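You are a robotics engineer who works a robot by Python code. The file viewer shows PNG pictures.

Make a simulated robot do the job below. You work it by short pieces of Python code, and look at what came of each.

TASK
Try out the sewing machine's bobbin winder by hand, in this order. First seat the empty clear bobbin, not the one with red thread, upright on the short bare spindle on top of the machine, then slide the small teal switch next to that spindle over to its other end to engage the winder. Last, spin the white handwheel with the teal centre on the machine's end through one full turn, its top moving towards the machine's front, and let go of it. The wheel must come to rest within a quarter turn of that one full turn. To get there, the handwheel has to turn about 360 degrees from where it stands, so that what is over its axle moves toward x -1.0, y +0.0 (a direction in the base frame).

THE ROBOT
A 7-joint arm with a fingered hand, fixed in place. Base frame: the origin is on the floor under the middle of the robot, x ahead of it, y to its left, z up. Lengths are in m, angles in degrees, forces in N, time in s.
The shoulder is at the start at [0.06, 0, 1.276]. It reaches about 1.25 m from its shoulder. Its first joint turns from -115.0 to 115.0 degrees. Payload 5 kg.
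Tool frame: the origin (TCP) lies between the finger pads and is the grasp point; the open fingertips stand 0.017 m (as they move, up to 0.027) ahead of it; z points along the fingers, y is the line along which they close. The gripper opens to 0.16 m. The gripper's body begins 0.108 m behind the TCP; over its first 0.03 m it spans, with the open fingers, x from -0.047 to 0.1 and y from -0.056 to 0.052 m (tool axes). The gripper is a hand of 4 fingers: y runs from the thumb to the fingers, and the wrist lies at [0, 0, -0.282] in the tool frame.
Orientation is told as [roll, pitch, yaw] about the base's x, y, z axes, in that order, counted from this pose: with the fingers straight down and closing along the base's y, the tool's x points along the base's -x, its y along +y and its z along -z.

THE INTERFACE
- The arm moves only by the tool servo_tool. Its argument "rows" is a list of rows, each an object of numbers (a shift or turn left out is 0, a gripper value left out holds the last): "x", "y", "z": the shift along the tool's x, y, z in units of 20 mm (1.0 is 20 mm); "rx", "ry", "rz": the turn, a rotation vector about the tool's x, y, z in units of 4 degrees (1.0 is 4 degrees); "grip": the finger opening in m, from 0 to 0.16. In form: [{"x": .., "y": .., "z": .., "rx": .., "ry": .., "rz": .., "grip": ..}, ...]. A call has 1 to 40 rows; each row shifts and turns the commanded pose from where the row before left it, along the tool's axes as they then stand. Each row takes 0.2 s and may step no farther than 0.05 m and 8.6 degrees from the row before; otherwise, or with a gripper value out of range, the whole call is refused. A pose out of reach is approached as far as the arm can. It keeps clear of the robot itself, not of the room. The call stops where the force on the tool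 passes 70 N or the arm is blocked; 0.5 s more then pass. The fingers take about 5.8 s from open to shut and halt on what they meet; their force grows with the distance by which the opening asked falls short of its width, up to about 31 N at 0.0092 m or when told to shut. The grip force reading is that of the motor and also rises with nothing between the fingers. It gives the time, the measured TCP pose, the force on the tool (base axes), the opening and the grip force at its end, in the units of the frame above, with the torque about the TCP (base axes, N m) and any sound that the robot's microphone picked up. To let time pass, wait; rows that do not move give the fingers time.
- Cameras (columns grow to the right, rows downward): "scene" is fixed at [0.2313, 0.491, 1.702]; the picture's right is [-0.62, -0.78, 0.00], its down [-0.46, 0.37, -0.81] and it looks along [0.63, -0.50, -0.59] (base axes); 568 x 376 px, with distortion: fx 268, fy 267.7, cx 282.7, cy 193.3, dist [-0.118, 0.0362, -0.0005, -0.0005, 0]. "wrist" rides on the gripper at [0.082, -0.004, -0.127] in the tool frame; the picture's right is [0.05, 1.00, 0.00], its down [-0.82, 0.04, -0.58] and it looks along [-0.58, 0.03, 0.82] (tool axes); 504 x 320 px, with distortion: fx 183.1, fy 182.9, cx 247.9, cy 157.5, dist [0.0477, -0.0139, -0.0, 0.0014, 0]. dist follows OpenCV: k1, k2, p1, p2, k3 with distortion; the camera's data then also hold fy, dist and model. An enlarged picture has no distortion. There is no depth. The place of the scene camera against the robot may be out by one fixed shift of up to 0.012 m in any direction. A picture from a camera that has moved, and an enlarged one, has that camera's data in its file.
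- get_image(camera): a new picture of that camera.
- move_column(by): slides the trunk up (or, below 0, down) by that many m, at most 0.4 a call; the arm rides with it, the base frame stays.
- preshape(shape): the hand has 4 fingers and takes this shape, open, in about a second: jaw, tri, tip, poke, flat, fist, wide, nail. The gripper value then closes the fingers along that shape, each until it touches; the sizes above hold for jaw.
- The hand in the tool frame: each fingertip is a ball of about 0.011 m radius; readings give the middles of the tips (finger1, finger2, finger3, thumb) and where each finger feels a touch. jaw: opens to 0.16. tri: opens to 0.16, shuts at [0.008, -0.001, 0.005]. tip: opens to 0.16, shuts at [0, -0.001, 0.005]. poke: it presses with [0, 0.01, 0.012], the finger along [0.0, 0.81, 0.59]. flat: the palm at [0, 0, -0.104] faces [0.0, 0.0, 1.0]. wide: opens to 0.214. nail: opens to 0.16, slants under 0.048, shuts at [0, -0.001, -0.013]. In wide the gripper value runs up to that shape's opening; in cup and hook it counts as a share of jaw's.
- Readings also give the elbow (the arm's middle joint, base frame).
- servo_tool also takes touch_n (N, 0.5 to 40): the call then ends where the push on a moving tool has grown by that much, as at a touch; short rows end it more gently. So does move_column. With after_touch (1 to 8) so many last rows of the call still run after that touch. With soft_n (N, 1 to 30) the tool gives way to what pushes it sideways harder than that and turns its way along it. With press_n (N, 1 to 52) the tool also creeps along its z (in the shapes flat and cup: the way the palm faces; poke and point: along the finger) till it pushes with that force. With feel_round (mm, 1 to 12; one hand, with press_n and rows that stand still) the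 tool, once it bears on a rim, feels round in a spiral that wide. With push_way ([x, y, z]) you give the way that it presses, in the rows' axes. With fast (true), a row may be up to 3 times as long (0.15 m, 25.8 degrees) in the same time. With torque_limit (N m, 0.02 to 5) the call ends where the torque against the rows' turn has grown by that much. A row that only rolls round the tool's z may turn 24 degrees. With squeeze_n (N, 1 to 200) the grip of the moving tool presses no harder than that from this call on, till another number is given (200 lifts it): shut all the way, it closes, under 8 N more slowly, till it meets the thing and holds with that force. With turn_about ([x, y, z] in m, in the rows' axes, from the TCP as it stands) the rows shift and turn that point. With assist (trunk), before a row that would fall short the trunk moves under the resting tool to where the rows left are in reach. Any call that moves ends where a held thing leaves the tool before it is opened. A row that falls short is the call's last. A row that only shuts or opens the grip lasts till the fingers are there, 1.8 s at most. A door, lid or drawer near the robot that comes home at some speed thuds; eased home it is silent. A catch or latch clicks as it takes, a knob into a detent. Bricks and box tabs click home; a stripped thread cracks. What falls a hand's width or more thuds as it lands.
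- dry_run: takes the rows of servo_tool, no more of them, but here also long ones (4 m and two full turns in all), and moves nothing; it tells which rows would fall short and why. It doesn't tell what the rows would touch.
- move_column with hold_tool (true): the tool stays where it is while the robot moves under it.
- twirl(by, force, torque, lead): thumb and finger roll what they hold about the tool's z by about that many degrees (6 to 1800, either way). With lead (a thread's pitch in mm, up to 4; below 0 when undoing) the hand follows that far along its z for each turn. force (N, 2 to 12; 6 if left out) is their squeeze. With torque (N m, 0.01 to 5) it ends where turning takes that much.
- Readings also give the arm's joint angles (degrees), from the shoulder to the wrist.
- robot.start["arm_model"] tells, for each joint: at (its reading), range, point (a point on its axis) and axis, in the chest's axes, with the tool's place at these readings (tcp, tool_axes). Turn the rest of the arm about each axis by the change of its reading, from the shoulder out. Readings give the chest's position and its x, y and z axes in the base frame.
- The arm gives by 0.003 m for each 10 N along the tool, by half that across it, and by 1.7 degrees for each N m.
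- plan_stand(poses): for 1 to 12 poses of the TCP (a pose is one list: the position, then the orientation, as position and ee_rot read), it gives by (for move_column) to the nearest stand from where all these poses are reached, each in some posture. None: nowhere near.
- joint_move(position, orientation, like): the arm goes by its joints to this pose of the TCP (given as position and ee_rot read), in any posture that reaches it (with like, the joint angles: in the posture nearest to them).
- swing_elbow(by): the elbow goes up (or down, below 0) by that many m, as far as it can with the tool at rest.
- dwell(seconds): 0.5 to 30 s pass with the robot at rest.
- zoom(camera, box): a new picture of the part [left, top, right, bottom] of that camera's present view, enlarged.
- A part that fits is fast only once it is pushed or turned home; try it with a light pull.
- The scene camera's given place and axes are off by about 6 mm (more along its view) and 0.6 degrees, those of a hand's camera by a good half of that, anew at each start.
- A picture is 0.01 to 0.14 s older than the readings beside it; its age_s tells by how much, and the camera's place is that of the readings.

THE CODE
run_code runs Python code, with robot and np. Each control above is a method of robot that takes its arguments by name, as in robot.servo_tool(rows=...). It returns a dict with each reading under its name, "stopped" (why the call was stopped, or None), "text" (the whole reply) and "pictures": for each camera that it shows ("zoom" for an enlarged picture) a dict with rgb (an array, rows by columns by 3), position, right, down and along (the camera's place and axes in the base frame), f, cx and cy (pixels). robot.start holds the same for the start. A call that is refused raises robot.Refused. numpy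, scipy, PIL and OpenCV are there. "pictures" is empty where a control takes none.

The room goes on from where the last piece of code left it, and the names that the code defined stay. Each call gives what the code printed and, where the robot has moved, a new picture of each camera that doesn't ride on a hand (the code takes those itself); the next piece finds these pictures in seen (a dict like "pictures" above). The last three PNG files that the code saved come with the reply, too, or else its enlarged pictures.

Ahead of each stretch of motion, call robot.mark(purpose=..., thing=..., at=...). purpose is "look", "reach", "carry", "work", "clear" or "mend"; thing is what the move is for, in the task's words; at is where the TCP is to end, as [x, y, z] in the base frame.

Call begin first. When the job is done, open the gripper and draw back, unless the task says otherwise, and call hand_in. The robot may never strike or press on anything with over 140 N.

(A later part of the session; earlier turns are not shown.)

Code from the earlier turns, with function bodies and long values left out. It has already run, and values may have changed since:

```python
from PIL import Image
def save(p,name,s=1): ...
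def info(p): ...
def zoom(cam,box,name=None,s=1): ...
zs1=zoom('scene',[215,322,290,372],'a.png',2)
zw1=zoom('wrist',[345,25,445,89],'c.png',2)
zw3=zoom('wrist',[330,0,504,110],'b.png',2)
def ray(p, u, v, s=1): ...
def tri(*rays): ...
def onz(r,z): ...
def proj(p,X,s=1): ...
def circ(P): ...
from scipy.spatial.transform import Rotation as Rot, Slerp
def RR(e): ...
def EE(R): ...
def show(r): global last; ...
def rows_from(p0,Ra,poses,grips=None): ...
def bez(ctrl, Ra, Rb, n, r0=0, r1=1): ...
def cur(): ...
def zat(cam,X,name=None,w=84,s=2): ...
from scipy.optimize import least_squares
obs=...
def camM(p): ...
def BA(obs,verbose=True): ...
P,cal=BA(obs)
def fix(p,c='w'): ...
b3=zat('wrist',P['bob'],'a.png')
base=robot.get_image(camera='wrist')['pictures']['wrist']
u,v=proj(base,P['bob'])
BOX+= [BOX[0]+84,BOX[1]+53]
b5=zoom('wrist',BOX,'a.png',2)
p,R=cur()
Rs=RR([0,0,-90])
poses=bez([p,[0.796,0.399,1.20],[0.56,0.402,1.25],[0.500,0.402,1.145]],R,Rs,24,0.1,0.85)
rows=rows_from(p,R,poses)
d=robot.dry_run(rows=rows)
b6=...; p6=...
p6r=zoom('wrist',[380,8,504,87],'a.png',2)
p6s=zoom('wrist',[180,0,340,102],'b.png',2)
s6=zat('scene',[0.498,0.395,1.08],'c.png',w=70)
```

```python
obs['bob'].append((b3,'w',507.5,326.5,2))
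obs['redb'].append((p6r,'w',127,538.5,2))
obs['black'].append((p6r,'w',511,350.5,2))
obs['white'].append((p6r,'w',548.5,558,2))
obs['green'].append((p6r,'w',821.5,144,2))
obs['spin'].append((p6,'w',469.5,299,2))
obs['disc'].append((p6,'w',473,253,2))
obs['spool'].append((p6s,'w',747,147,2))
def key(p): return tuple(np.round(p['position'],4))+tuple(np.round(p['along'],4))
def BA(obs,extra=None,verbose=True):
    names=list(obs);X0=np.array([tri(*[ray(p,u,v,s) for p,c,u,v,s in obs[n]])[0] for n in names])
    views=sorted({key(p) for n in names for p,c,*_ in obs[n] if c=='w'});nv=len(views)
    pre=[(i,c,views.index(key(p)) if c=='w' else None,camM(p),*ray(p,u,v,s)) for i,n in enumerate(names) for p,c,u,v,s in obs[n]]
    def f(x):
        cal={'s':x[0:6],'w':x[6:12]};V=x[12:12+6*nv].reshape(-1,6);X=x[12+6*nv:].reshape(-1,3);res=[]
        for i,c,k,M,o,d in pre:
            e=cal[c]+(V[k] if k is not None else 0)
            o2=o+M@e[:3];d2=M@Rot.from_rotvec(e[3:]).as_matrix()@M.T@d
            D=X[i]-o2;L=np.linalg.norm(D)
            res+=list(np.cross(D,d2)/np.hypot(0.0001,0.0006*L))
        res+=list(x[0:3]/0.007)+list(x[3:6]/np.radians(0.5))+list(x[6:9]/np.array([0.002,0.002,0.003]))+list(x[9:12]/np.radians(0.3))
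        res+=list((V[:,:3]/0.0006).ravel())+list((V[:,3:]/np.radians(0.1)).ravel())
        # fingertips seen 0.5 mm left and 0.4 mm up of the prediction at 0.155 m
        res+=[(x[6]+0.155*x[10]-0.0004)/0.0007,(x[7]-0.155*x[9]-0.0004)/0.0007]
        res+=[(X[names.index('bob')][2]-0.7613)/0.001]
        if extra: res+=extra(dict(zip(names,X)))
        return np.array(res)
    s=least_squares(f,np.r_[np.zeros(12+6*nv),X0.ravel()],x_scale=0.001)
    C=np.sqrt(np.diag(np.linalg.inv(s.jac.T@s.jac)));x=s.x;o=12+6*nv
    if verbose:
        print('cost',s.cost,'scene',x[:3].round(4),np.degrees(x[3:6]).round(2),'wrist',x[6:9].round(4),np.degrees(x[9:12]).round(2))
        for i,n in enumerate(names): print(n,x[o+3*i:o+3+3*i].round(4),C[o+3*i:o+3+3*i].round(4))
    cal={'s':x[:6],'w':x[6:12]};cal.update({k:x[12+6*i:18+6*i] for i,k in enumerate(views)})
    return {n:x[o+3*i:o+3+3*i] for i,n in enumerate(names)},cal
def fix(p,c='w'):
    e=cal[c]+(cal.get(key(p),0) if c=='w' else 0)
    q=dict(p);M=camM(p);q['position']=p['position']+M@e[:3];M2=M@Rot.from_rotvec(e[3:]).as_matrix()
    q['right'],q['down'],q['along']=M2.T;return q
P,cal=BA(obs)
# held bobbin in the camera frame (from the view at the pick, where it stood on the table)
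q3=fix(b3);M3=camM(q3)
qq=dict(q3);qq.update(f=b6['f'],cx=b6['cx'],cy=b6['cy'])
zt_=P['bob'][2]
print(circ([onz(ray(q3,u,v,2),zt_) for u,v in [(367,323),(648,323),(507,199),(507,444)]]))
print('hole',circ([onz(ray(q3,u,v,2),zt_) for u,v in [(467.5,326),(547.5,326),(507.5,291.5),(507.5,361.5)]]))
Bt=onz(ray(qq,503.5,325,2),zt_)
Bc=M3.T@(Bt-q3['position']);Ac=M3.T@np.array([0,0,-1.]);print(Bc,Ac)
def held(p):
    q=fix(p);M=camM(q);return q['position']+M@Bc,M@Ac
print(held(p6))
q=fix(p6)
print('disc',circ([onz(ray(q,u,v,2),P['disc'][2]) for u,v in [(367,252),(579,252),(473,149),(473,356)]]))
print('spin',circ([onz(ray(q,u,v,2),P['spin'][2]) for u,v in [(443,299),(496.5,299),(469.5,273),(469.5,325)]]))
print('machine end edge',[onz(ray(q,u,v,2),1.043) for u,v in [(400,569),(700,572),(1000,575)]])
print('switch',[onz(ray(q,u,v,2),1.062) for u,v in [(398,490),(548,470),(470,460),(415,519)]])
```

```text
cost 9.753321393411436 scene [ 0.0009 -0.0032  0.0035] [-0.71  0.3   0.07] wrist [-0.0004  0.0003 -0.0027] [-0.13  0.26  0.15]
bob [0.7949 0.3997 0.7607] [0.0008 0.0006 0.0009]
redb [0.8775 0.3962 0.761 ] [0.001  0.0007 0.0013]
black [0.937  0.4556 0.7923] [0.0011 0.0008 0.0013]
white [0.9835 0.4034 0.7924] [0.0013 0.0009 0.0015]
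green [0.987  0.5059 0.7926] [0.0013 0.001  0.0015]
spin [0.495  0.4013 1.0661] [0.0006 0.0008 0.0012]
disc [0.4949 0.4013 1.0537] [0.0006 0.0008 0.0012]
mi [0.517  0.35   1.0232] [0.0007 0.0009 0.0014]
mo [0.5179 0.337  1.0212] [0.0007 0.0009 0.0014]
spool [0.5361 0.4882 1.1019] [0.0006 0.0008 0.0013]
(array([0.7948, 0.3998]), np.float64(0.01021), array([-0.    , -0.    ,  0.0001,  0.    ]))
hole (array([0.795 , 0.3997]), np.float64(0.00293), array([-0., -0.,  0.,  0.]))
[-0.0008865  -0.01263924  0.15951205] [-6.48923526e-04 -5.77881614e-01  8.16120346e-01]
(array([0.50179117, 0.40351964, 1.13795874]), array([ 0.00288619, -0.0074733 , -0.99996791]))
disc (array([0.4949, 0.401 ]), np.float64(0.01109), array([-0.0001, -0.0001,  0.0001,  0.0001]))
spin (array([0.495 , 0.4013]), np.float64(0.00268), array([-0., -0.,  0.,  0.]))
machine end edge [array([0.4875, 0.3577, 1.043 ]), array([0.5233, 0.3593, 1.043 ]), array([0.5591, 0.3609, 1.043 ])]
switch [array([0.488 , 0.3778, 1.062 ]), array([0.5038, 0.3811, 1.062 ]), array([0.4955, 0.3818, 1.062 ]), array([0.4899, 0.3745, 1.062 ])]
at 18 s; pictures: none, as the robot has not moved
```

```python
p,R=cur()
Hb,Ha=held(p6);HB=0.0113
d=P['spin']+[0,0,HB+0.007]-Hb
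Rt=RR([0,0,-87.7])
poses=bez([p,p+[d[0],d[1],d[2]*0.35],p+[d[0],d[1],d[2]*0.5],p+d],R,Rt,9,0,0.6)
r7=show(robot.servo_tool(rows=rows_from(p,R,poses)))
BOX2=[205,106,289,159]
b7=zoom('wrist',BOX2,'a.png',2)
p7s=zoom('wrist',[180,0,380,127],'b.png',2)
s7=zat('scene',[0.497,0.401,1.065],'c.png',w=50)
print(held(b7))
```

```text
t: 20.4
position: [0.4955, 0.3996, 1.0929]
ee_rot: [-0.3, 0.2, -87.8]
contact_force: [-0.6, -0.3, 0.3]
wrist_torque: [0.0, 0.0, 0.01]
finger_gap: 0.0159
gripper_force: 4.8
shape: tip
fingertips: [[0.0299, 0.1111, -0.004], [0.0, 0.0171, 0.0053], [-0.0296, 0.1112, -0.0039], [0.0001, -0.0214, 0.004]]
touch: [-, [0.0004, 0.0091, 0.0066], -, [0.0009, -0.011, 0.0083]]
joint angles: [-43.4, 26.9, -1.2, 113.6, 1.4, 39.6, 39.0]
elbow: [0.2532, 0.184, 1.7014]
joints allow a turn about the tool's z of: [190.0, -270.0]
trunk travel left (down, up): [-0.631, 0.359]
chest position: [-0.0002, 0.0007, 1.2763]
chest axes: [[1.0, 0.0, -0.0001], [0.0, 1.0, -0.0002], [0.0001, 0.0002, 1.0]]
(array([0.49343107, 0.40139669, 1.08359475]), array([-3.99242422e-04,  2.30181501e-03, -9.99997271e-01]))
at 20 s; pictures: scene, a.png, b.png, c.png
```

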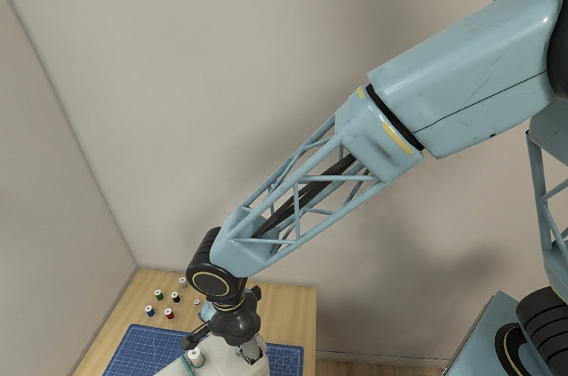

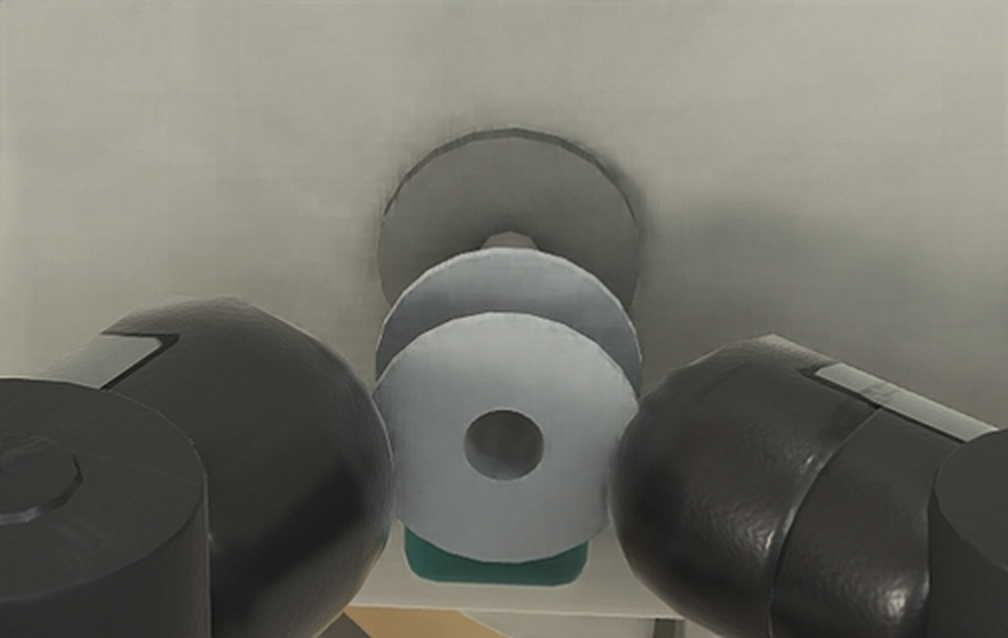

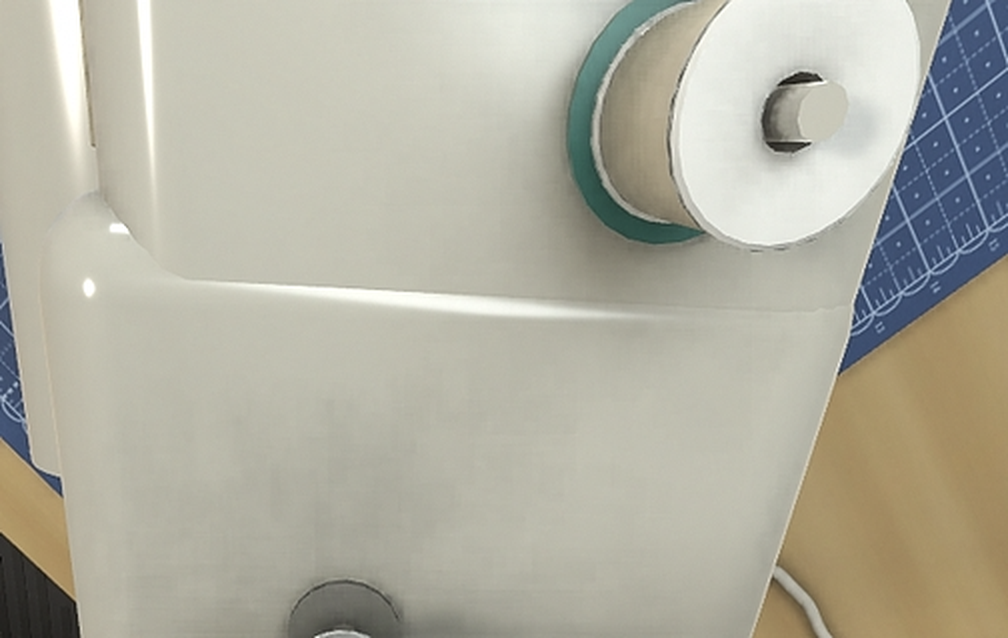

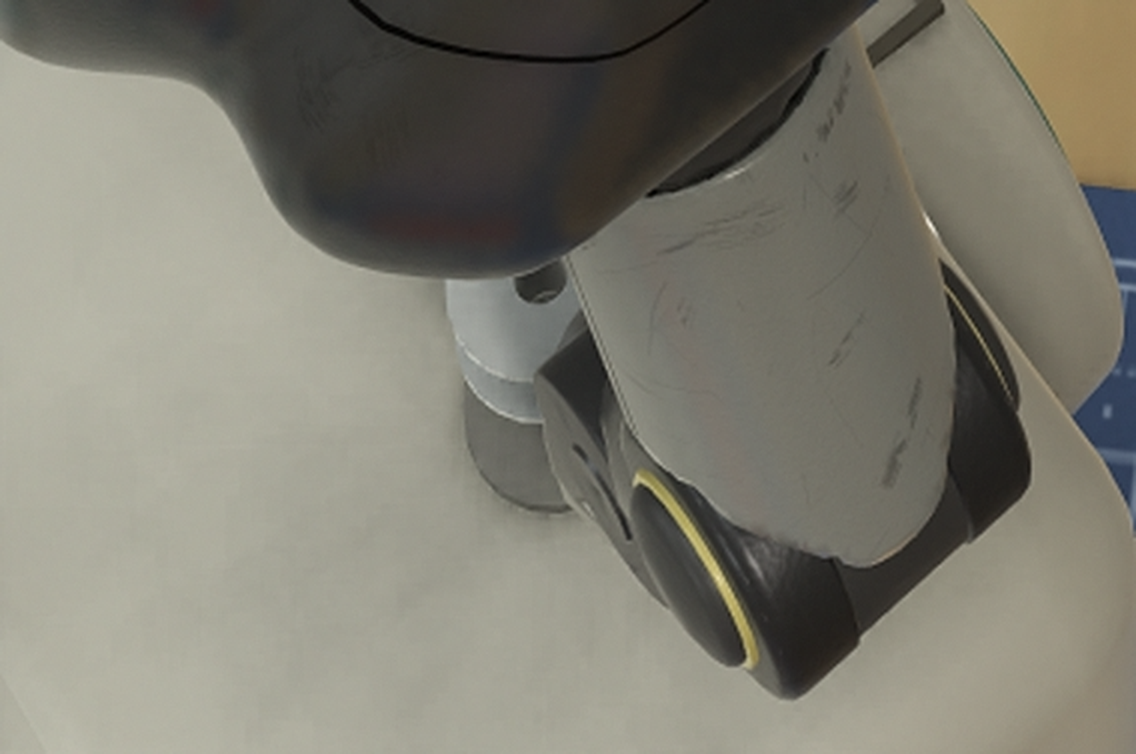

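```python
from PIL import ImageDraw
q=fix(b7)
c,rad,e=circ([onz(ray(q,u,v,2),P['disc'][2]) for u,v in [(377,255),(642,255),(510,137),(403,186),(616,184)]]);print(c,rad,e)
uv=proj(q,np.r_[c,P['disc'][2]],2);print(uv)
obs['disc'].append((b7,'w',uv[0],uv[1],2))
obs['spool'].append((p7s,'w',823,112,2))
P,cal=BA(obs)
Hb,Ha=held(b7);print(Hb,Ha,Hb-P['disc'])
def relpos(pw,uvd,ps,uvb):
    q=fix(pw);o,d=ray(q,*uvd,2);Hb,Ha=held(pw)
    D0=onz(ray(fix(zs1,'s'),409,440,2),P['disc'][2]);os_,ds=ray(fix(ps,'s'),*uvb,2)
    # bobbin = D0 + (Hb - o - t d)
    X,e=tri((D0+Hb-o,-d),(os_,ds));return X-D0,e
print(relpos(b7,uv,s7,(541,277)))
def overlay(p,c,circles,name,s=2,crop=None,k=1):
    q=fix(p,c);im=Image.fromarray(p['rgb']);im=im.resize((im.width*s,im.height*s),Image.LANCZOS);dr=ImageDraw.Draw(im)
    for X,rad,col in circles:
        for t in np.linspace(0,2*np.pi,40):
            u,v=proj(q,np.array(X)+[rad*np.cos(t),rad*np.sin(t),0],s);dr.ellipse([u-1,v-1,u+1,v+1],fill=col)
    if crop: im=im.crop(crop)
    im.save(name)
C=[(Hb,0.01021,'red'),(Hb,0.00293,'red'),(Hb+Ha*HB,0.01021,'yellow'),(P['disc'],0.0111,'blue'),(P['disc'],0.0027,'blue'),(P['spin'],0.0027,'green')]
overlay(b7,'w',C,'a.png',4,(600,200,1450,1200));overlay(s7,'s',C,'b.png',6,(1200,650,2000,1650))
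```

```text
[0.4939 0.4014] 0.01107 [ 0.     -0.     -0.     -0.      0.0001]
[510.11793303 262.01010858]
cost 11.437756439471311 scene [ 0.0007 -0.0036  0.0034] [-0.75  0.32  0.11] wrist [-0.0002  0.0002 -0.0027] [-0.11  0.27  0.17]
bob [0.7947 0.4    0.7608] [0.0007 0.0006 0.0009]
redb [0.8773 0.3964 0.7611] [0.001  0.0006 0.0013]
black [0.9368 0.4559 0.7923] [0.001  0.0008 0.0013]
white [0.9832 0.4036 0.7925] [0.0013 0.0008 0.0015]
green [0.9868 0.5061 0.7926] [0.0012 0.001  0.0015]
spin [0.4949 0.4016 1.0664] [0.0006 0.0007 0.0012]
disc [0.4947 0.4016 1.0539] [0.0005 0.0007 0.0012]
mi [0.5169 0.3504 1.0234] [0.0006 0.0008 0.0014]
mo [0.5177 0.3373 1.0215] [0.0007 0.0008 0.0014]
spool [0.536  0.4884 1.1024] [0.0005 0.0007 0.0013]
[0.49415401 0.40134788 1.08324186] [ 6.86222541e-04  2.38556258e-03 -9.99996919e-01] [-0.00057143 -0.00029348  0.02929195]
(array([-0.0003, -0.0003,  0.0299]), [0.0004, 0.0004])
at 20 s; pictures: a.png, b.png
```

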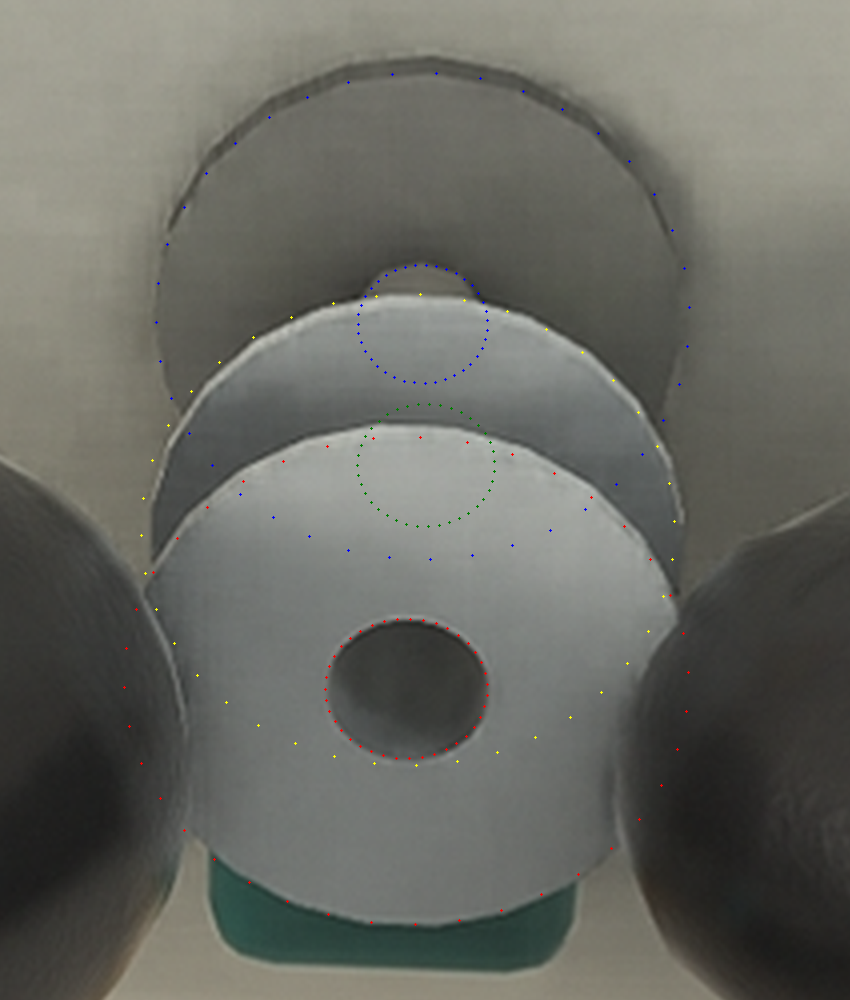

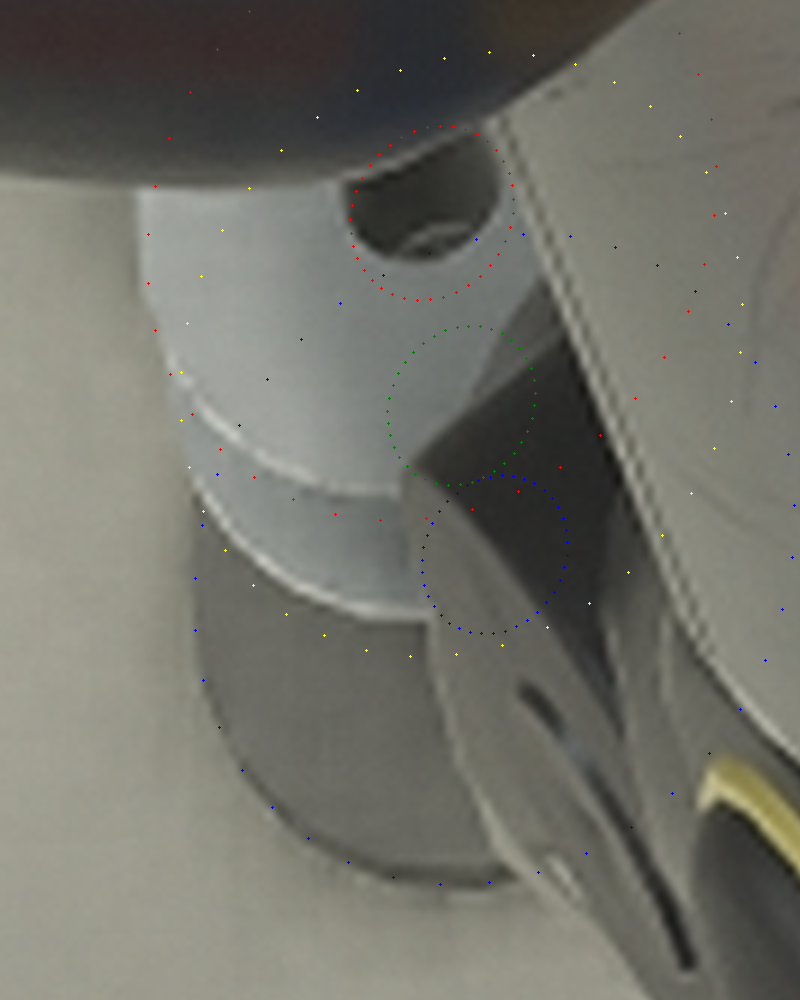

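```python
b7b=zoom('wrist',BOX2)
s7b=zat('scene',[0.497,0.401,1.065],w=50)
print(info(b7b),info(s7b))
overlay(b7b,'w',C,'a.png',4,(600,200,1450,1200));overlay(s7b,'s',C,'b.png',6,(1200,650,2000,1650))
Hb6,Ha6=held(p6)
overlay(s6,'s',[(Hb6,0.01021,'red'),(Hb6,0.00293,'red'),(Hb6+Ha6*HB,0.01021,'yellow')]+C[3:],'c.png',6,(1100,250,2000,1700))
```

```text
{'position': array([0.4874, 0.4814, 1.2189]), 'right': array([ 0.996 ,  0.0897, -0.0048]), 'down': array([ 0.0761, -0.8153,  0.5741]), 'along': array([ 0.0476, -0.5721, -0.8188]), 'f': 1101.2, 'cx': 257.4, 'cy': 309.3, 'age_s': 0.028, 'rgb': (319, 504, 3)} {'position': array([0.2313, 0.491 , 1.702 ]), 'right': array([-0.6225, -0.7826,  0.    ]), 'down': array([-0.4591,  0.3652, -0.8098]), 'along': array([ 0.6338, -0.5041, -0.5866]), 'f': 2648.5, 'cx': 716.6, 'cy': -1439.7, 'age_s': 0.069, 'rgb': (377, 568, 3)}
at 20 s; pictures: a.png, b.png, c.png
```

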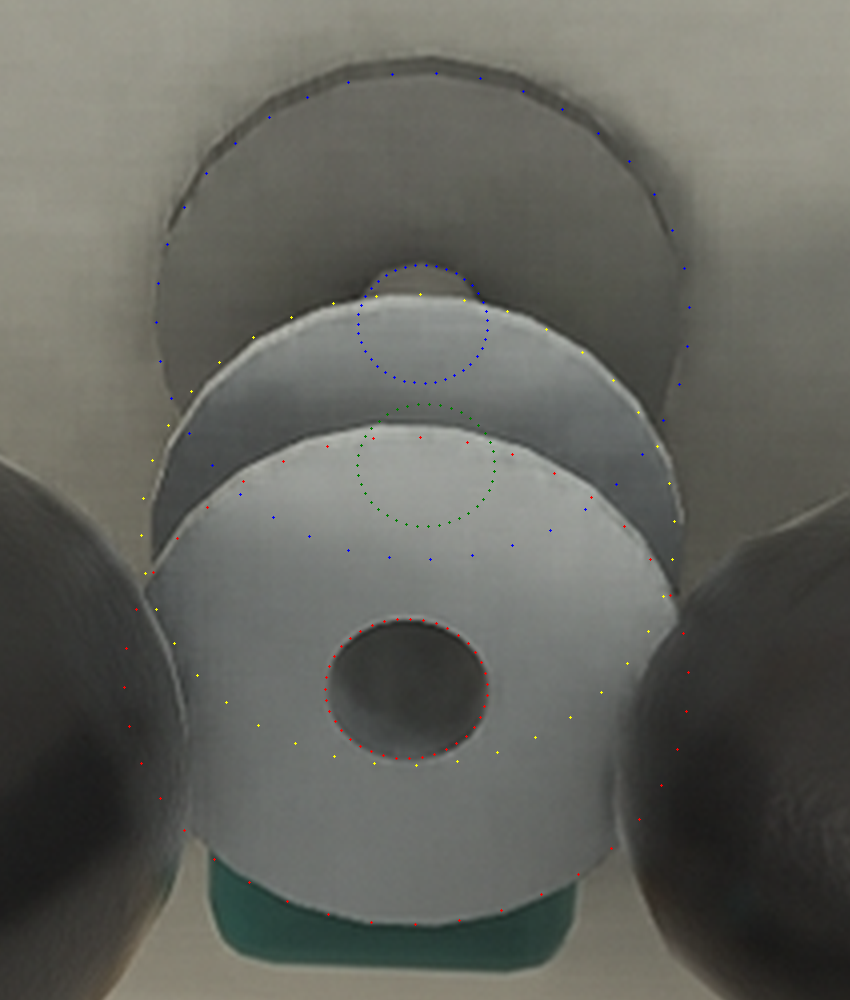

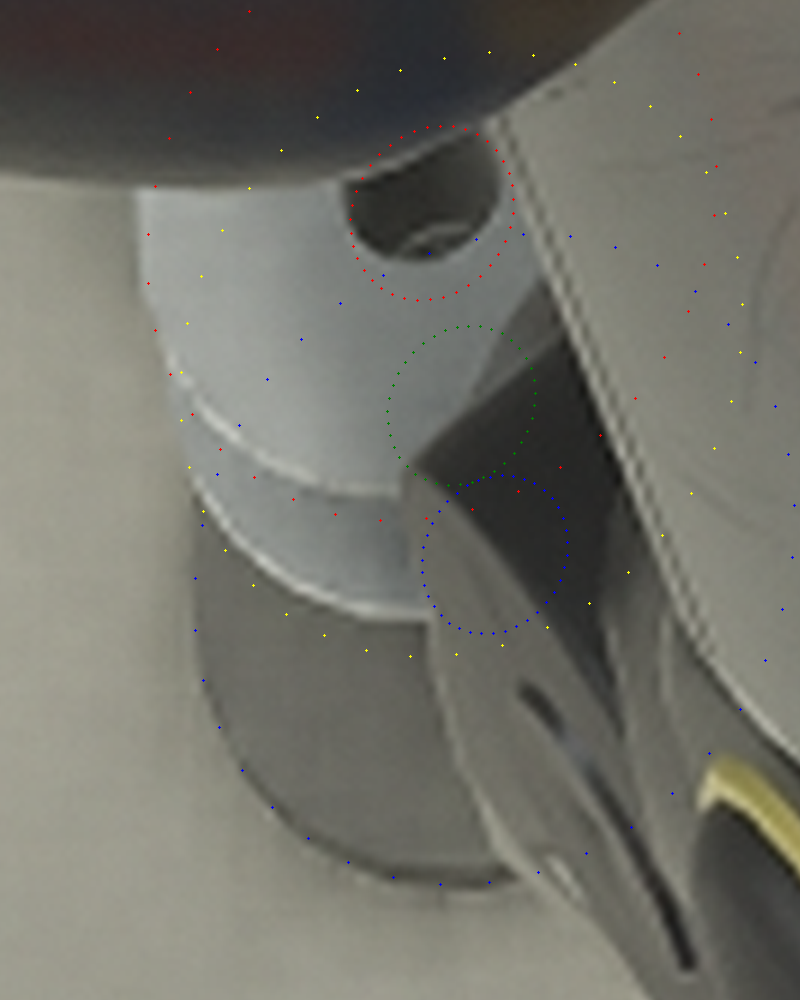

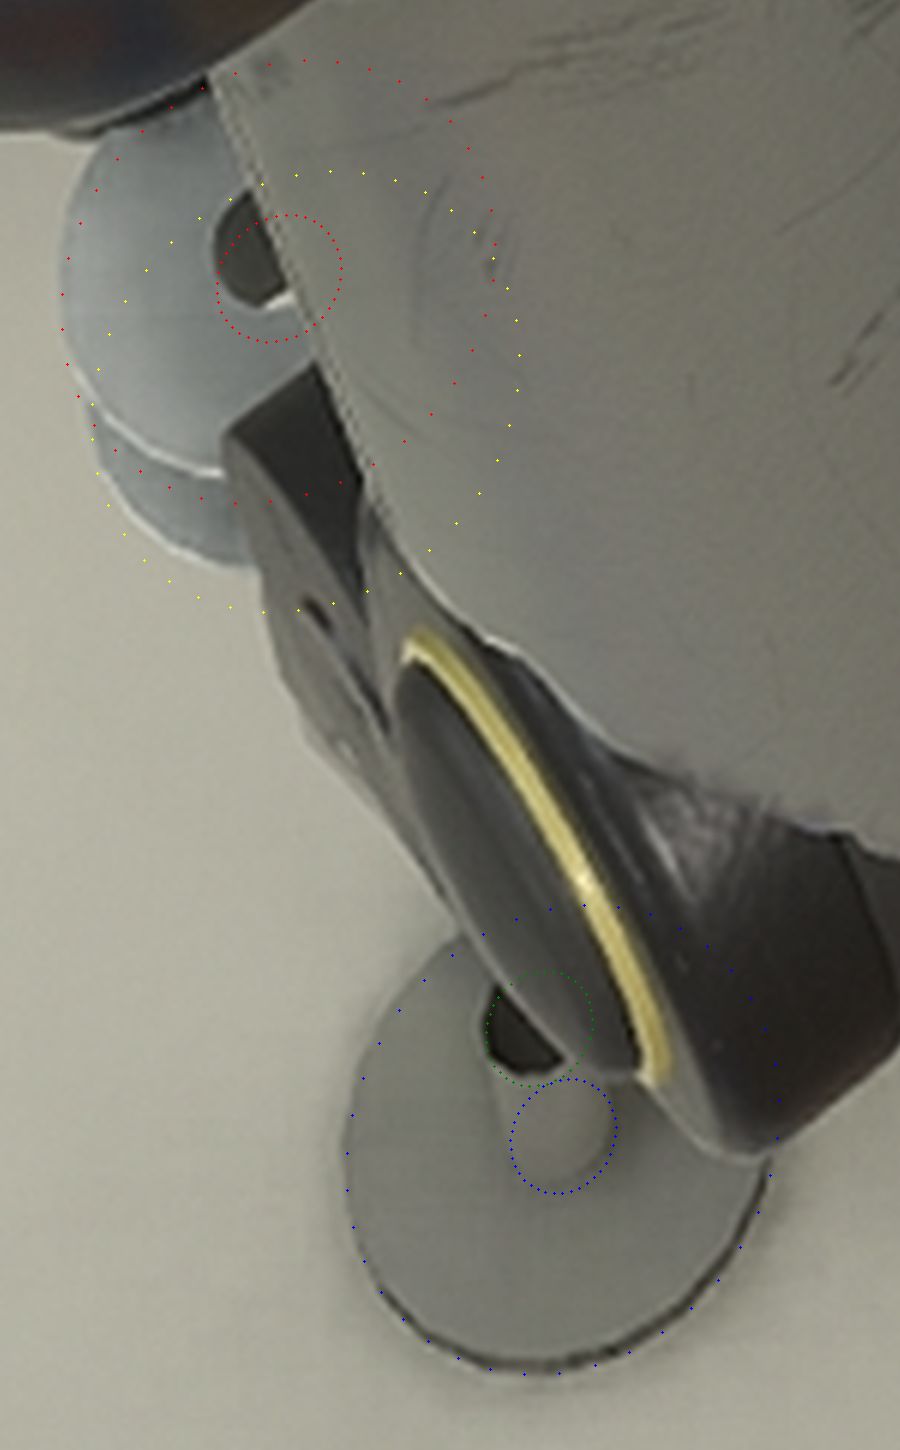

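```python
p,R=cur()
dz=np.cumsum([1.5,1.5]+[1.0]*7+[1.5]*5+[1.0]*5)/1000
poses=[(p+[0.0002*min(1,(i+1)/2),0.0001*min(1,(i+1)/2),-z],R) for i,z in enumerate(dz)]
r8=show(robot.servo_tool(rows=rows_from(p,R,poses),touch_n=2.0))
b8=zoom('wrist',BOX2,'a.png',2)
s8=zat('scene',[0.497,0.401,1.065],'c.png',w=50)
print(held(b8),P['disc'])
```

```text
t: 24.5
position: [0.4953, 0.4004, 1.0732]
ee_rot: [-0.3, 0.2, -87.8]
contact_force: [0.3, -0.8, 1.7]
wrist_torque: [-0.02, 0.0, 0.02]
finger_gap: 0.0157
gripper_force: 5.4
shape: tip
fingertips: [[0.0299, 0.1111, -0.004], [-0.0003, 0.0184, 0.0061], [-0.0296, 0.1112, -0.0039], [0.0001, -0.0214, 0.004]]
touch: [-, [0.001, 0.0087, 0.0076], -, [0.0011, -0.011, 0.0069]]
joint angles: [-43.4, 28.5, -1.2, 113.9, 1.5, 37.7, 39.0]
elbow: [0.2616, 0.1876, 1.696]
joints allow a turn about the tool's z of: [190.0, -270.0]
trunk travel left (down, up): [-0.631, 0.359]
chest position: [-0.0003, 0.0006, 1.2763]
chest axes: [[1.0, 0.0, 0.0], [0.0, 1.0, -0.0002], [0.0, 0.0002, 1.0]]
stopped in row 18: the force on the tool changed by as much as was asked; the commanded pose now lies on the row's line, as far along as the tool got
(array([0.49427307, 0.40093573, 1.06532732]), array([-2.36717578e-04,  7.68287193e-04, -9.99999677e-01])) [0.49472544 0.40164136 1.0539499 ]
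at 24 s; pictures: scene, a.png, c.png
```

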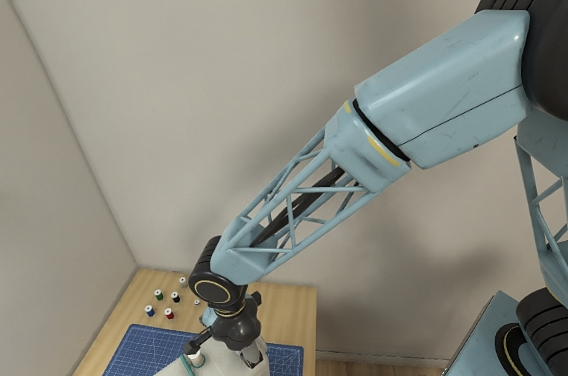

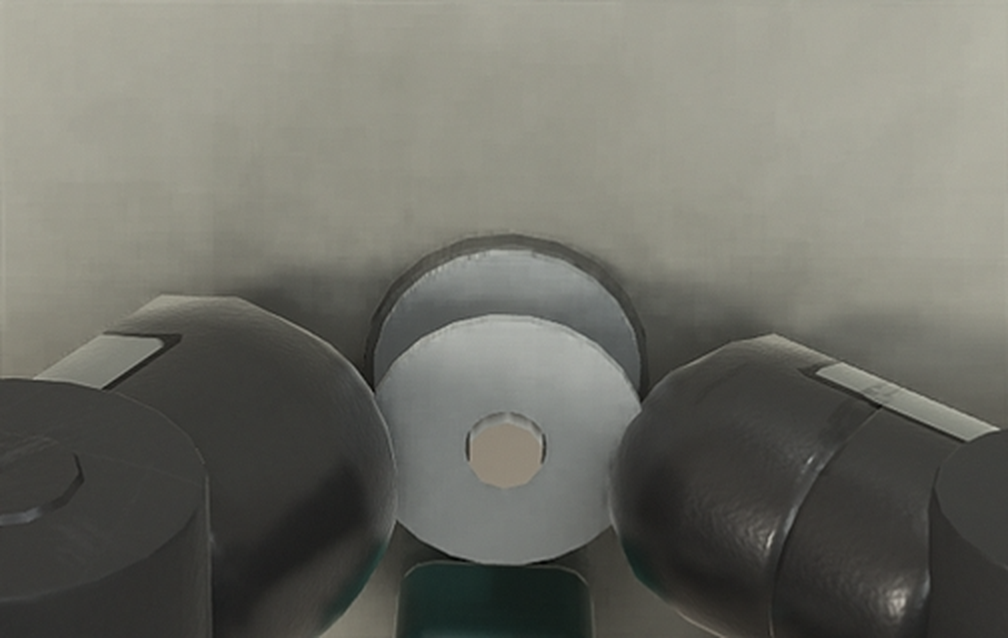

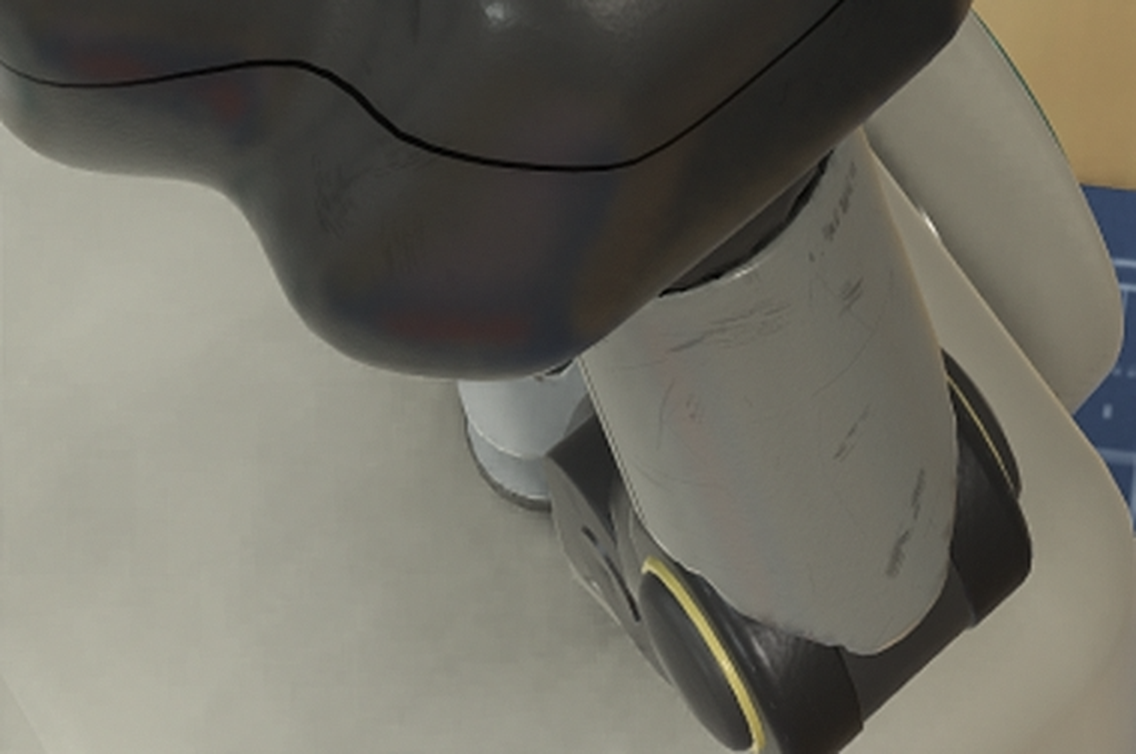

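```python
def crop(p,box,name,k=8,s=2):
    im=Image.fromarray(p['rgb']).crop([int(b/s) for b in box]);im.resize((im.width*k,im.height*k),Image.BICUBIC).save(name)
crop(zw1,(520,230,800,420),'a.png')
crop(zw3,(380,270,560,400),'b.png',12)
crop(zs1,(380,220,660,440),'c.png')
```

```text
at 24 s; pictures: a.png, b.png, c.png
```

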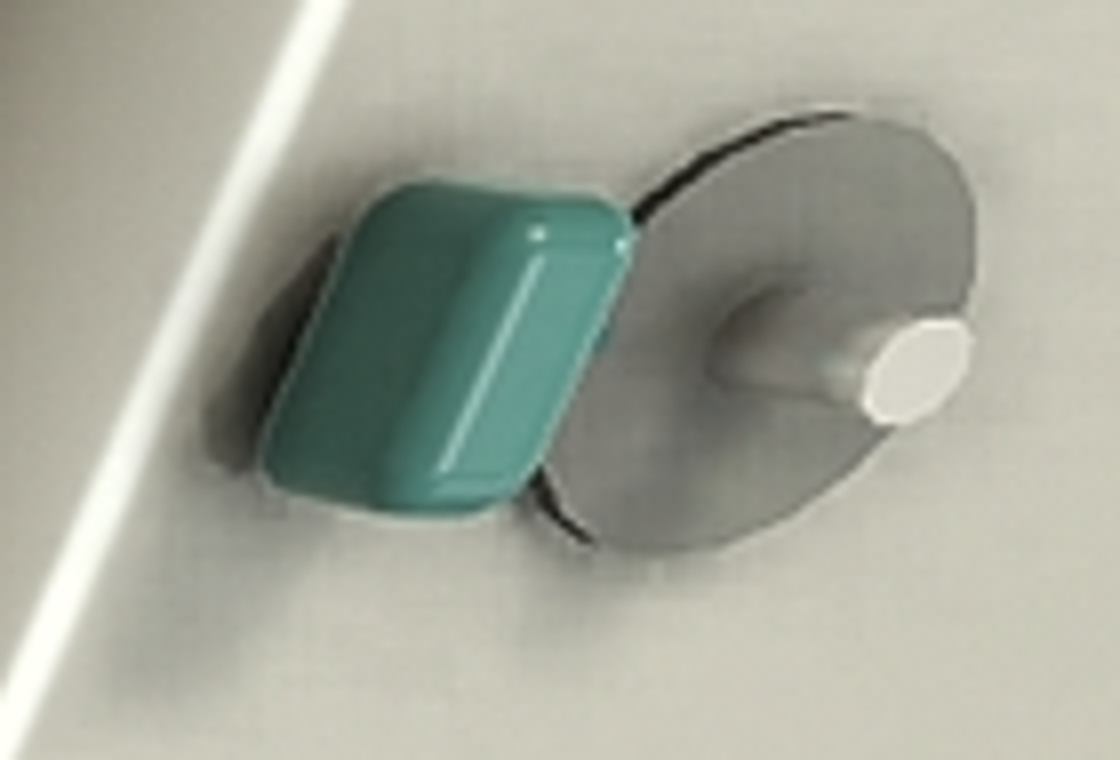

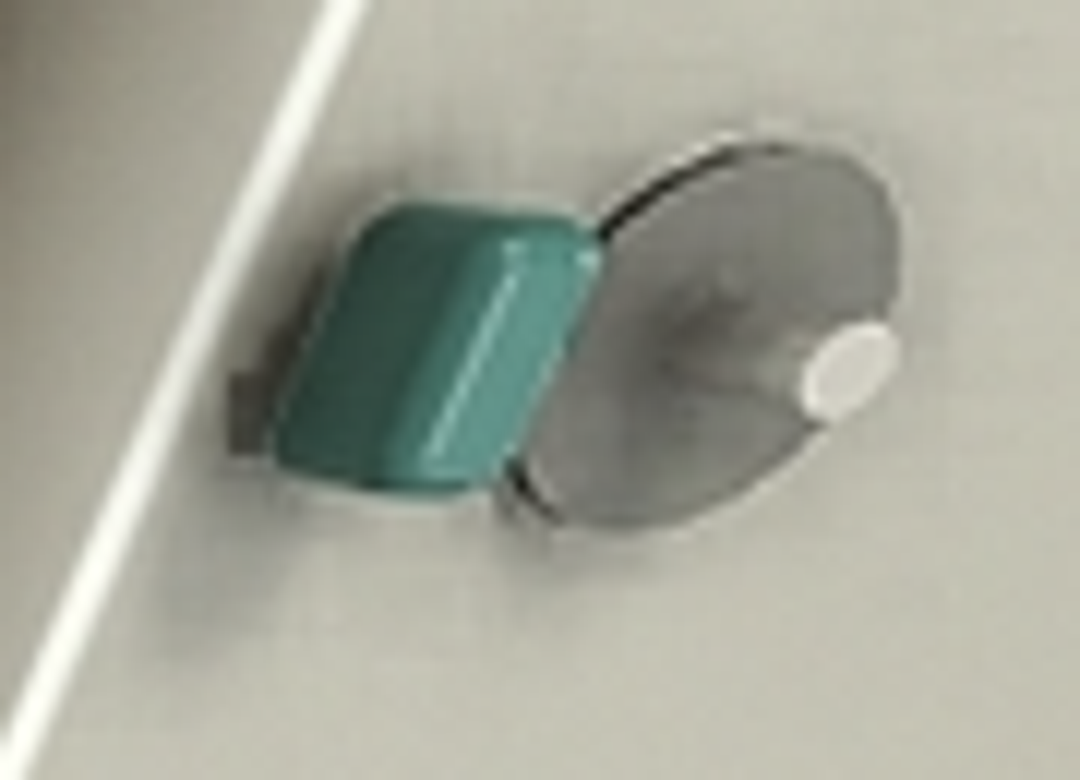

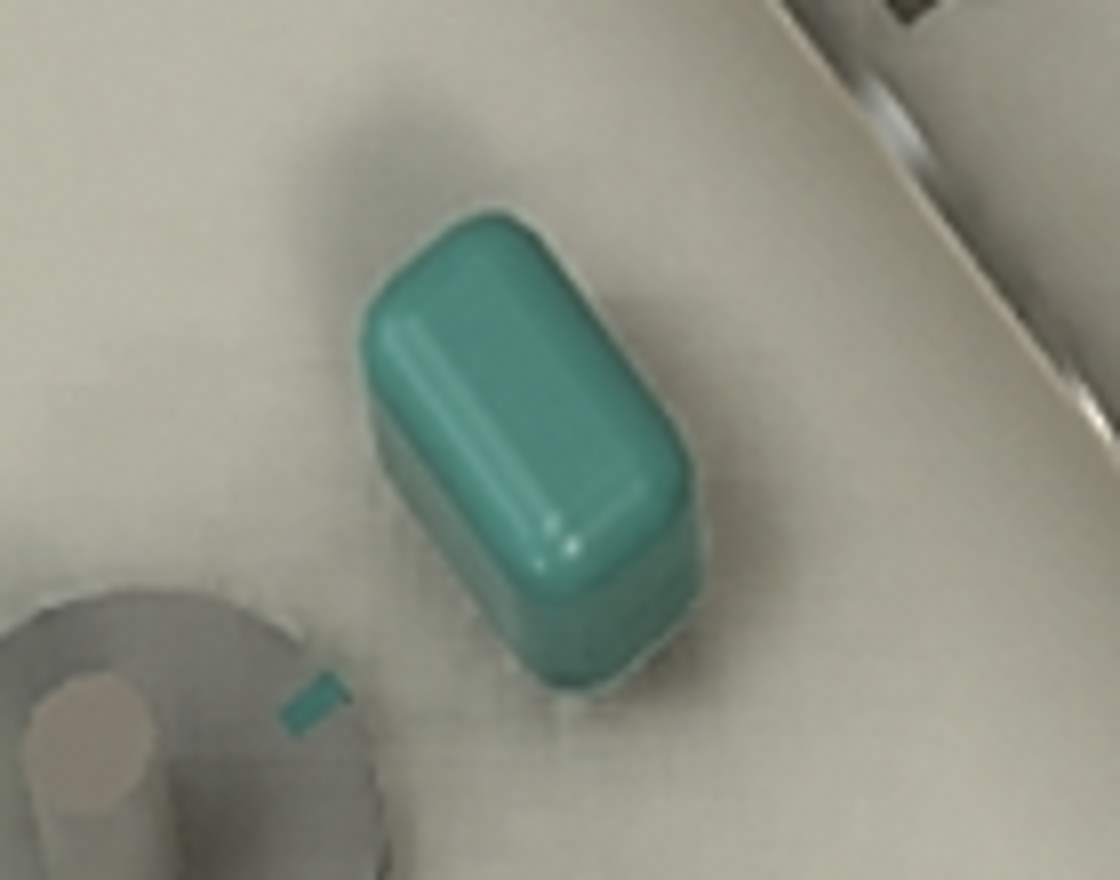

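```python
print('switch top',tri(ray(fix(zs1,'s'),511,318,2),ray(fix(zw1),652,317,2)))
r9=show(robot.servo_tool(rows=[dict(z=0.03),dict(z=0.025),dict(),dict()]))
b9=zoom('wrist',BOX2,'a.png',2)
robot.mark(purpose='clear',thing='empty clear bobbin',at=[0.4953,0.4004,1.074])
r10=show(robot.servo_tool(rows=[dict(z=-0.04,grip=0.029),dict(z=-0.04),dict(grip=0.029)]))
b10=zoom('wrist',[205,122,289,175],'b.png',2)
```

```text
switch top (array([0.4953, 0.3799, 1.0662]), [0.0002, 0.0002])
t: 25.3
position: [0.4954, 0.4005, 1.0729]
ee_rot: [-0.3, 0.2, -87.8]
contact_force: [0.3, -0.2, 2.5]
mean force: [-0.02, -1.02, 2.62]
wrist_torque: [-0.03, 0.03, -0.02]
finger_gap: 0.0158
gripper_force: 4.1
shape: tip
fingertips: [[0.0296, 0.1112, -0.0027], [-0.0003, 0.0184, 0.0061], [-0.0298, 0.1107, -0.0025], [0.0001, -0.0214, 0.004]]
touch: [-, [0.0006, 0.0085, 0.0074], -, [0.0007, -0.0113, 0.0071]]
joint angles: [-43.4, 28.6, -1.2, 113.9, 1.5, 37.6, 39.0]
elbow: [0.2649, 0.1879, 1.6947]
joints allow a turn about the tool's z of: [190.0, -270.0]
trunk travel left (down, up): [-0.631, 0.359]
chest position: [-0.0003, 0.0006, 1.2763]
chest axes: [[1.0, 0.0, 0.0], [0.0, 1.0, -0.0001], [0.0, 0.0001, 1.0]]
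t: 27.2
position: [0.495, 0.4009, 1.073]
ee_rot: [-0.3, 0.2, -87.8]
contact_force: [0.1, -0.5, -0.1]
wrist_torque: [0.01, 0.03, -0.02]
finger_gap: 0.0291
gripper_force: 0.0
shape: tip
fingertips: [[0.0301, 0.1248, -0.0138], [0.0, 0.025, 0.0063], [-0.0299, 0.121, -0.0104], [0.0002, -0.0267, 0.0037]]
joint angles: [-43.4, 28.5, -1.2, 113.8, 1.4, 37.7, 39.1]
elbow: [0.2619, 0.1895, 1.6913]
joints allow a turn about the tool's z of: [190.0, -270.0]
trunk travel left (down, up): [-0.631, 0.359]
chest position: [-0.0002, 0.0007, 1.2763]
chest axes: [[1.0, 0.0, -0.0001], [0.0, 1.0, -0.0002], [0.0001, 0.0002, 1.0]]
at 27 s; pictures: scene, a.png, b.png
```

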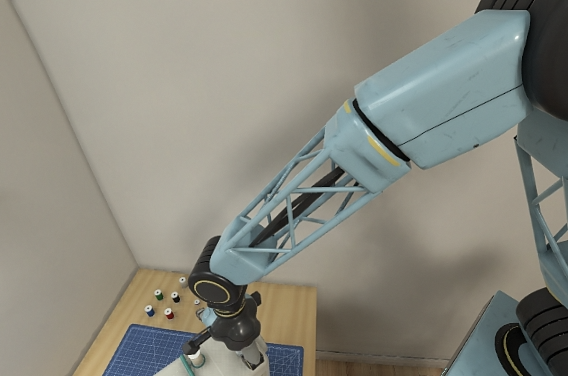

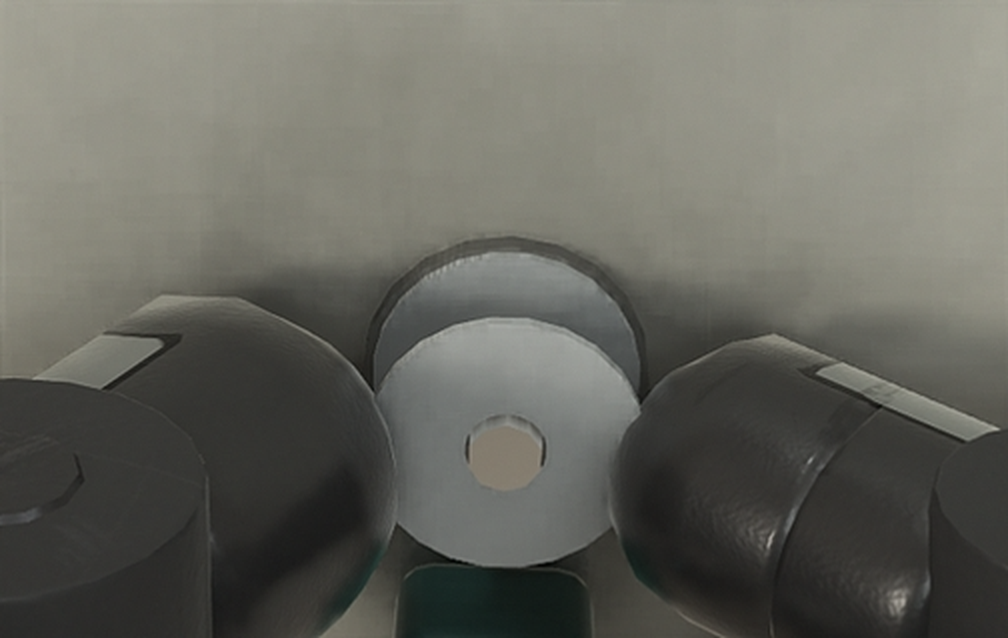

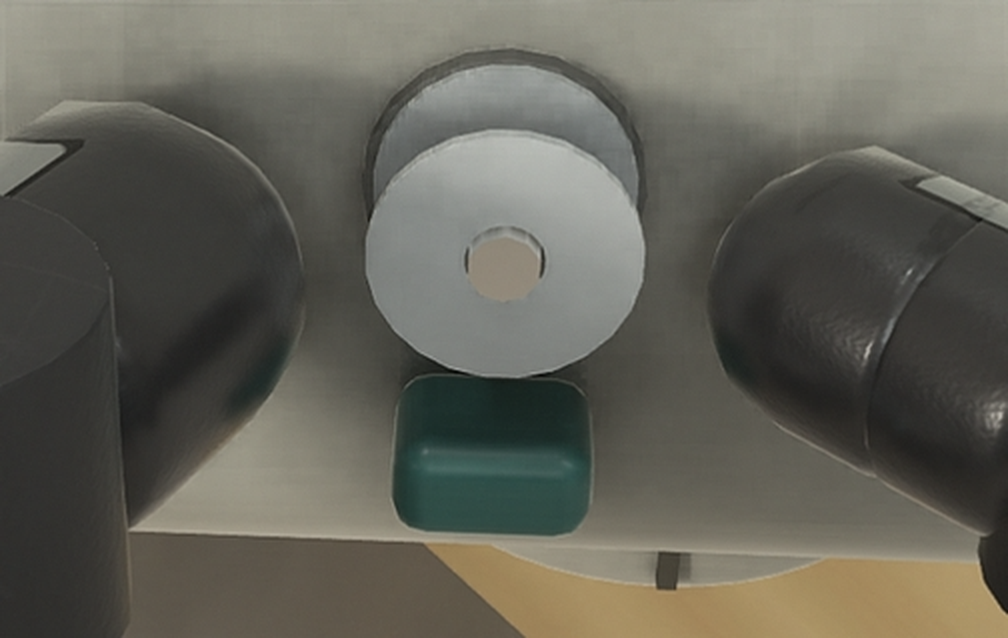

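```python
robot.mark(purpose='reach',thing='small teal switch',at=[0.4958,0.379,1.073])
r11=show(robot.servo_tool(rows=[dict(x=-v/20) for v in (2.5,4.5,5,4.5,3.2,1.8)],touch_n=4))
b11=zoom('wrist',[205,104,289,157],'a.png',2)
```

```text
t: 28.8
position: [0.4963, 0.3787, 1.0742]
ee_rot: [-0.3, 0.2, -87.8]
contact_force: [-0.8, 0.5, -0.9]
wrist_torque: [0.02, 0.01, 0.0]
finger_gap: 0.0291
gripper_force: 0.1
shape: tip
fingertips: [[0.0301, 0.1248, -0.0138], [0.0, 0.025, 0.0063], [-0.03, 0.1248, -0.0144], [0.0002, -0.0267, 0.0037]]
joint angles: [-41.8, 27.4, -1.2, 116.0, 1.5, 36.7, 37.3]
elbow: [0.2591, 0.1762, 1.7005]
joints allow a turn about the tool's z of: [190.0, -270.0]
trunk travel left (down, up): [-0.631, 0.359]
chest position: [-0.0001, 0.0007, 1.2763]
chest axes: [[1.0, 0.0, -0.0002], [0.0, 1.0, -0.0002], [0.0002, 0.0002, 1.0]]
at 29 s; pictures: scene, a.png
```

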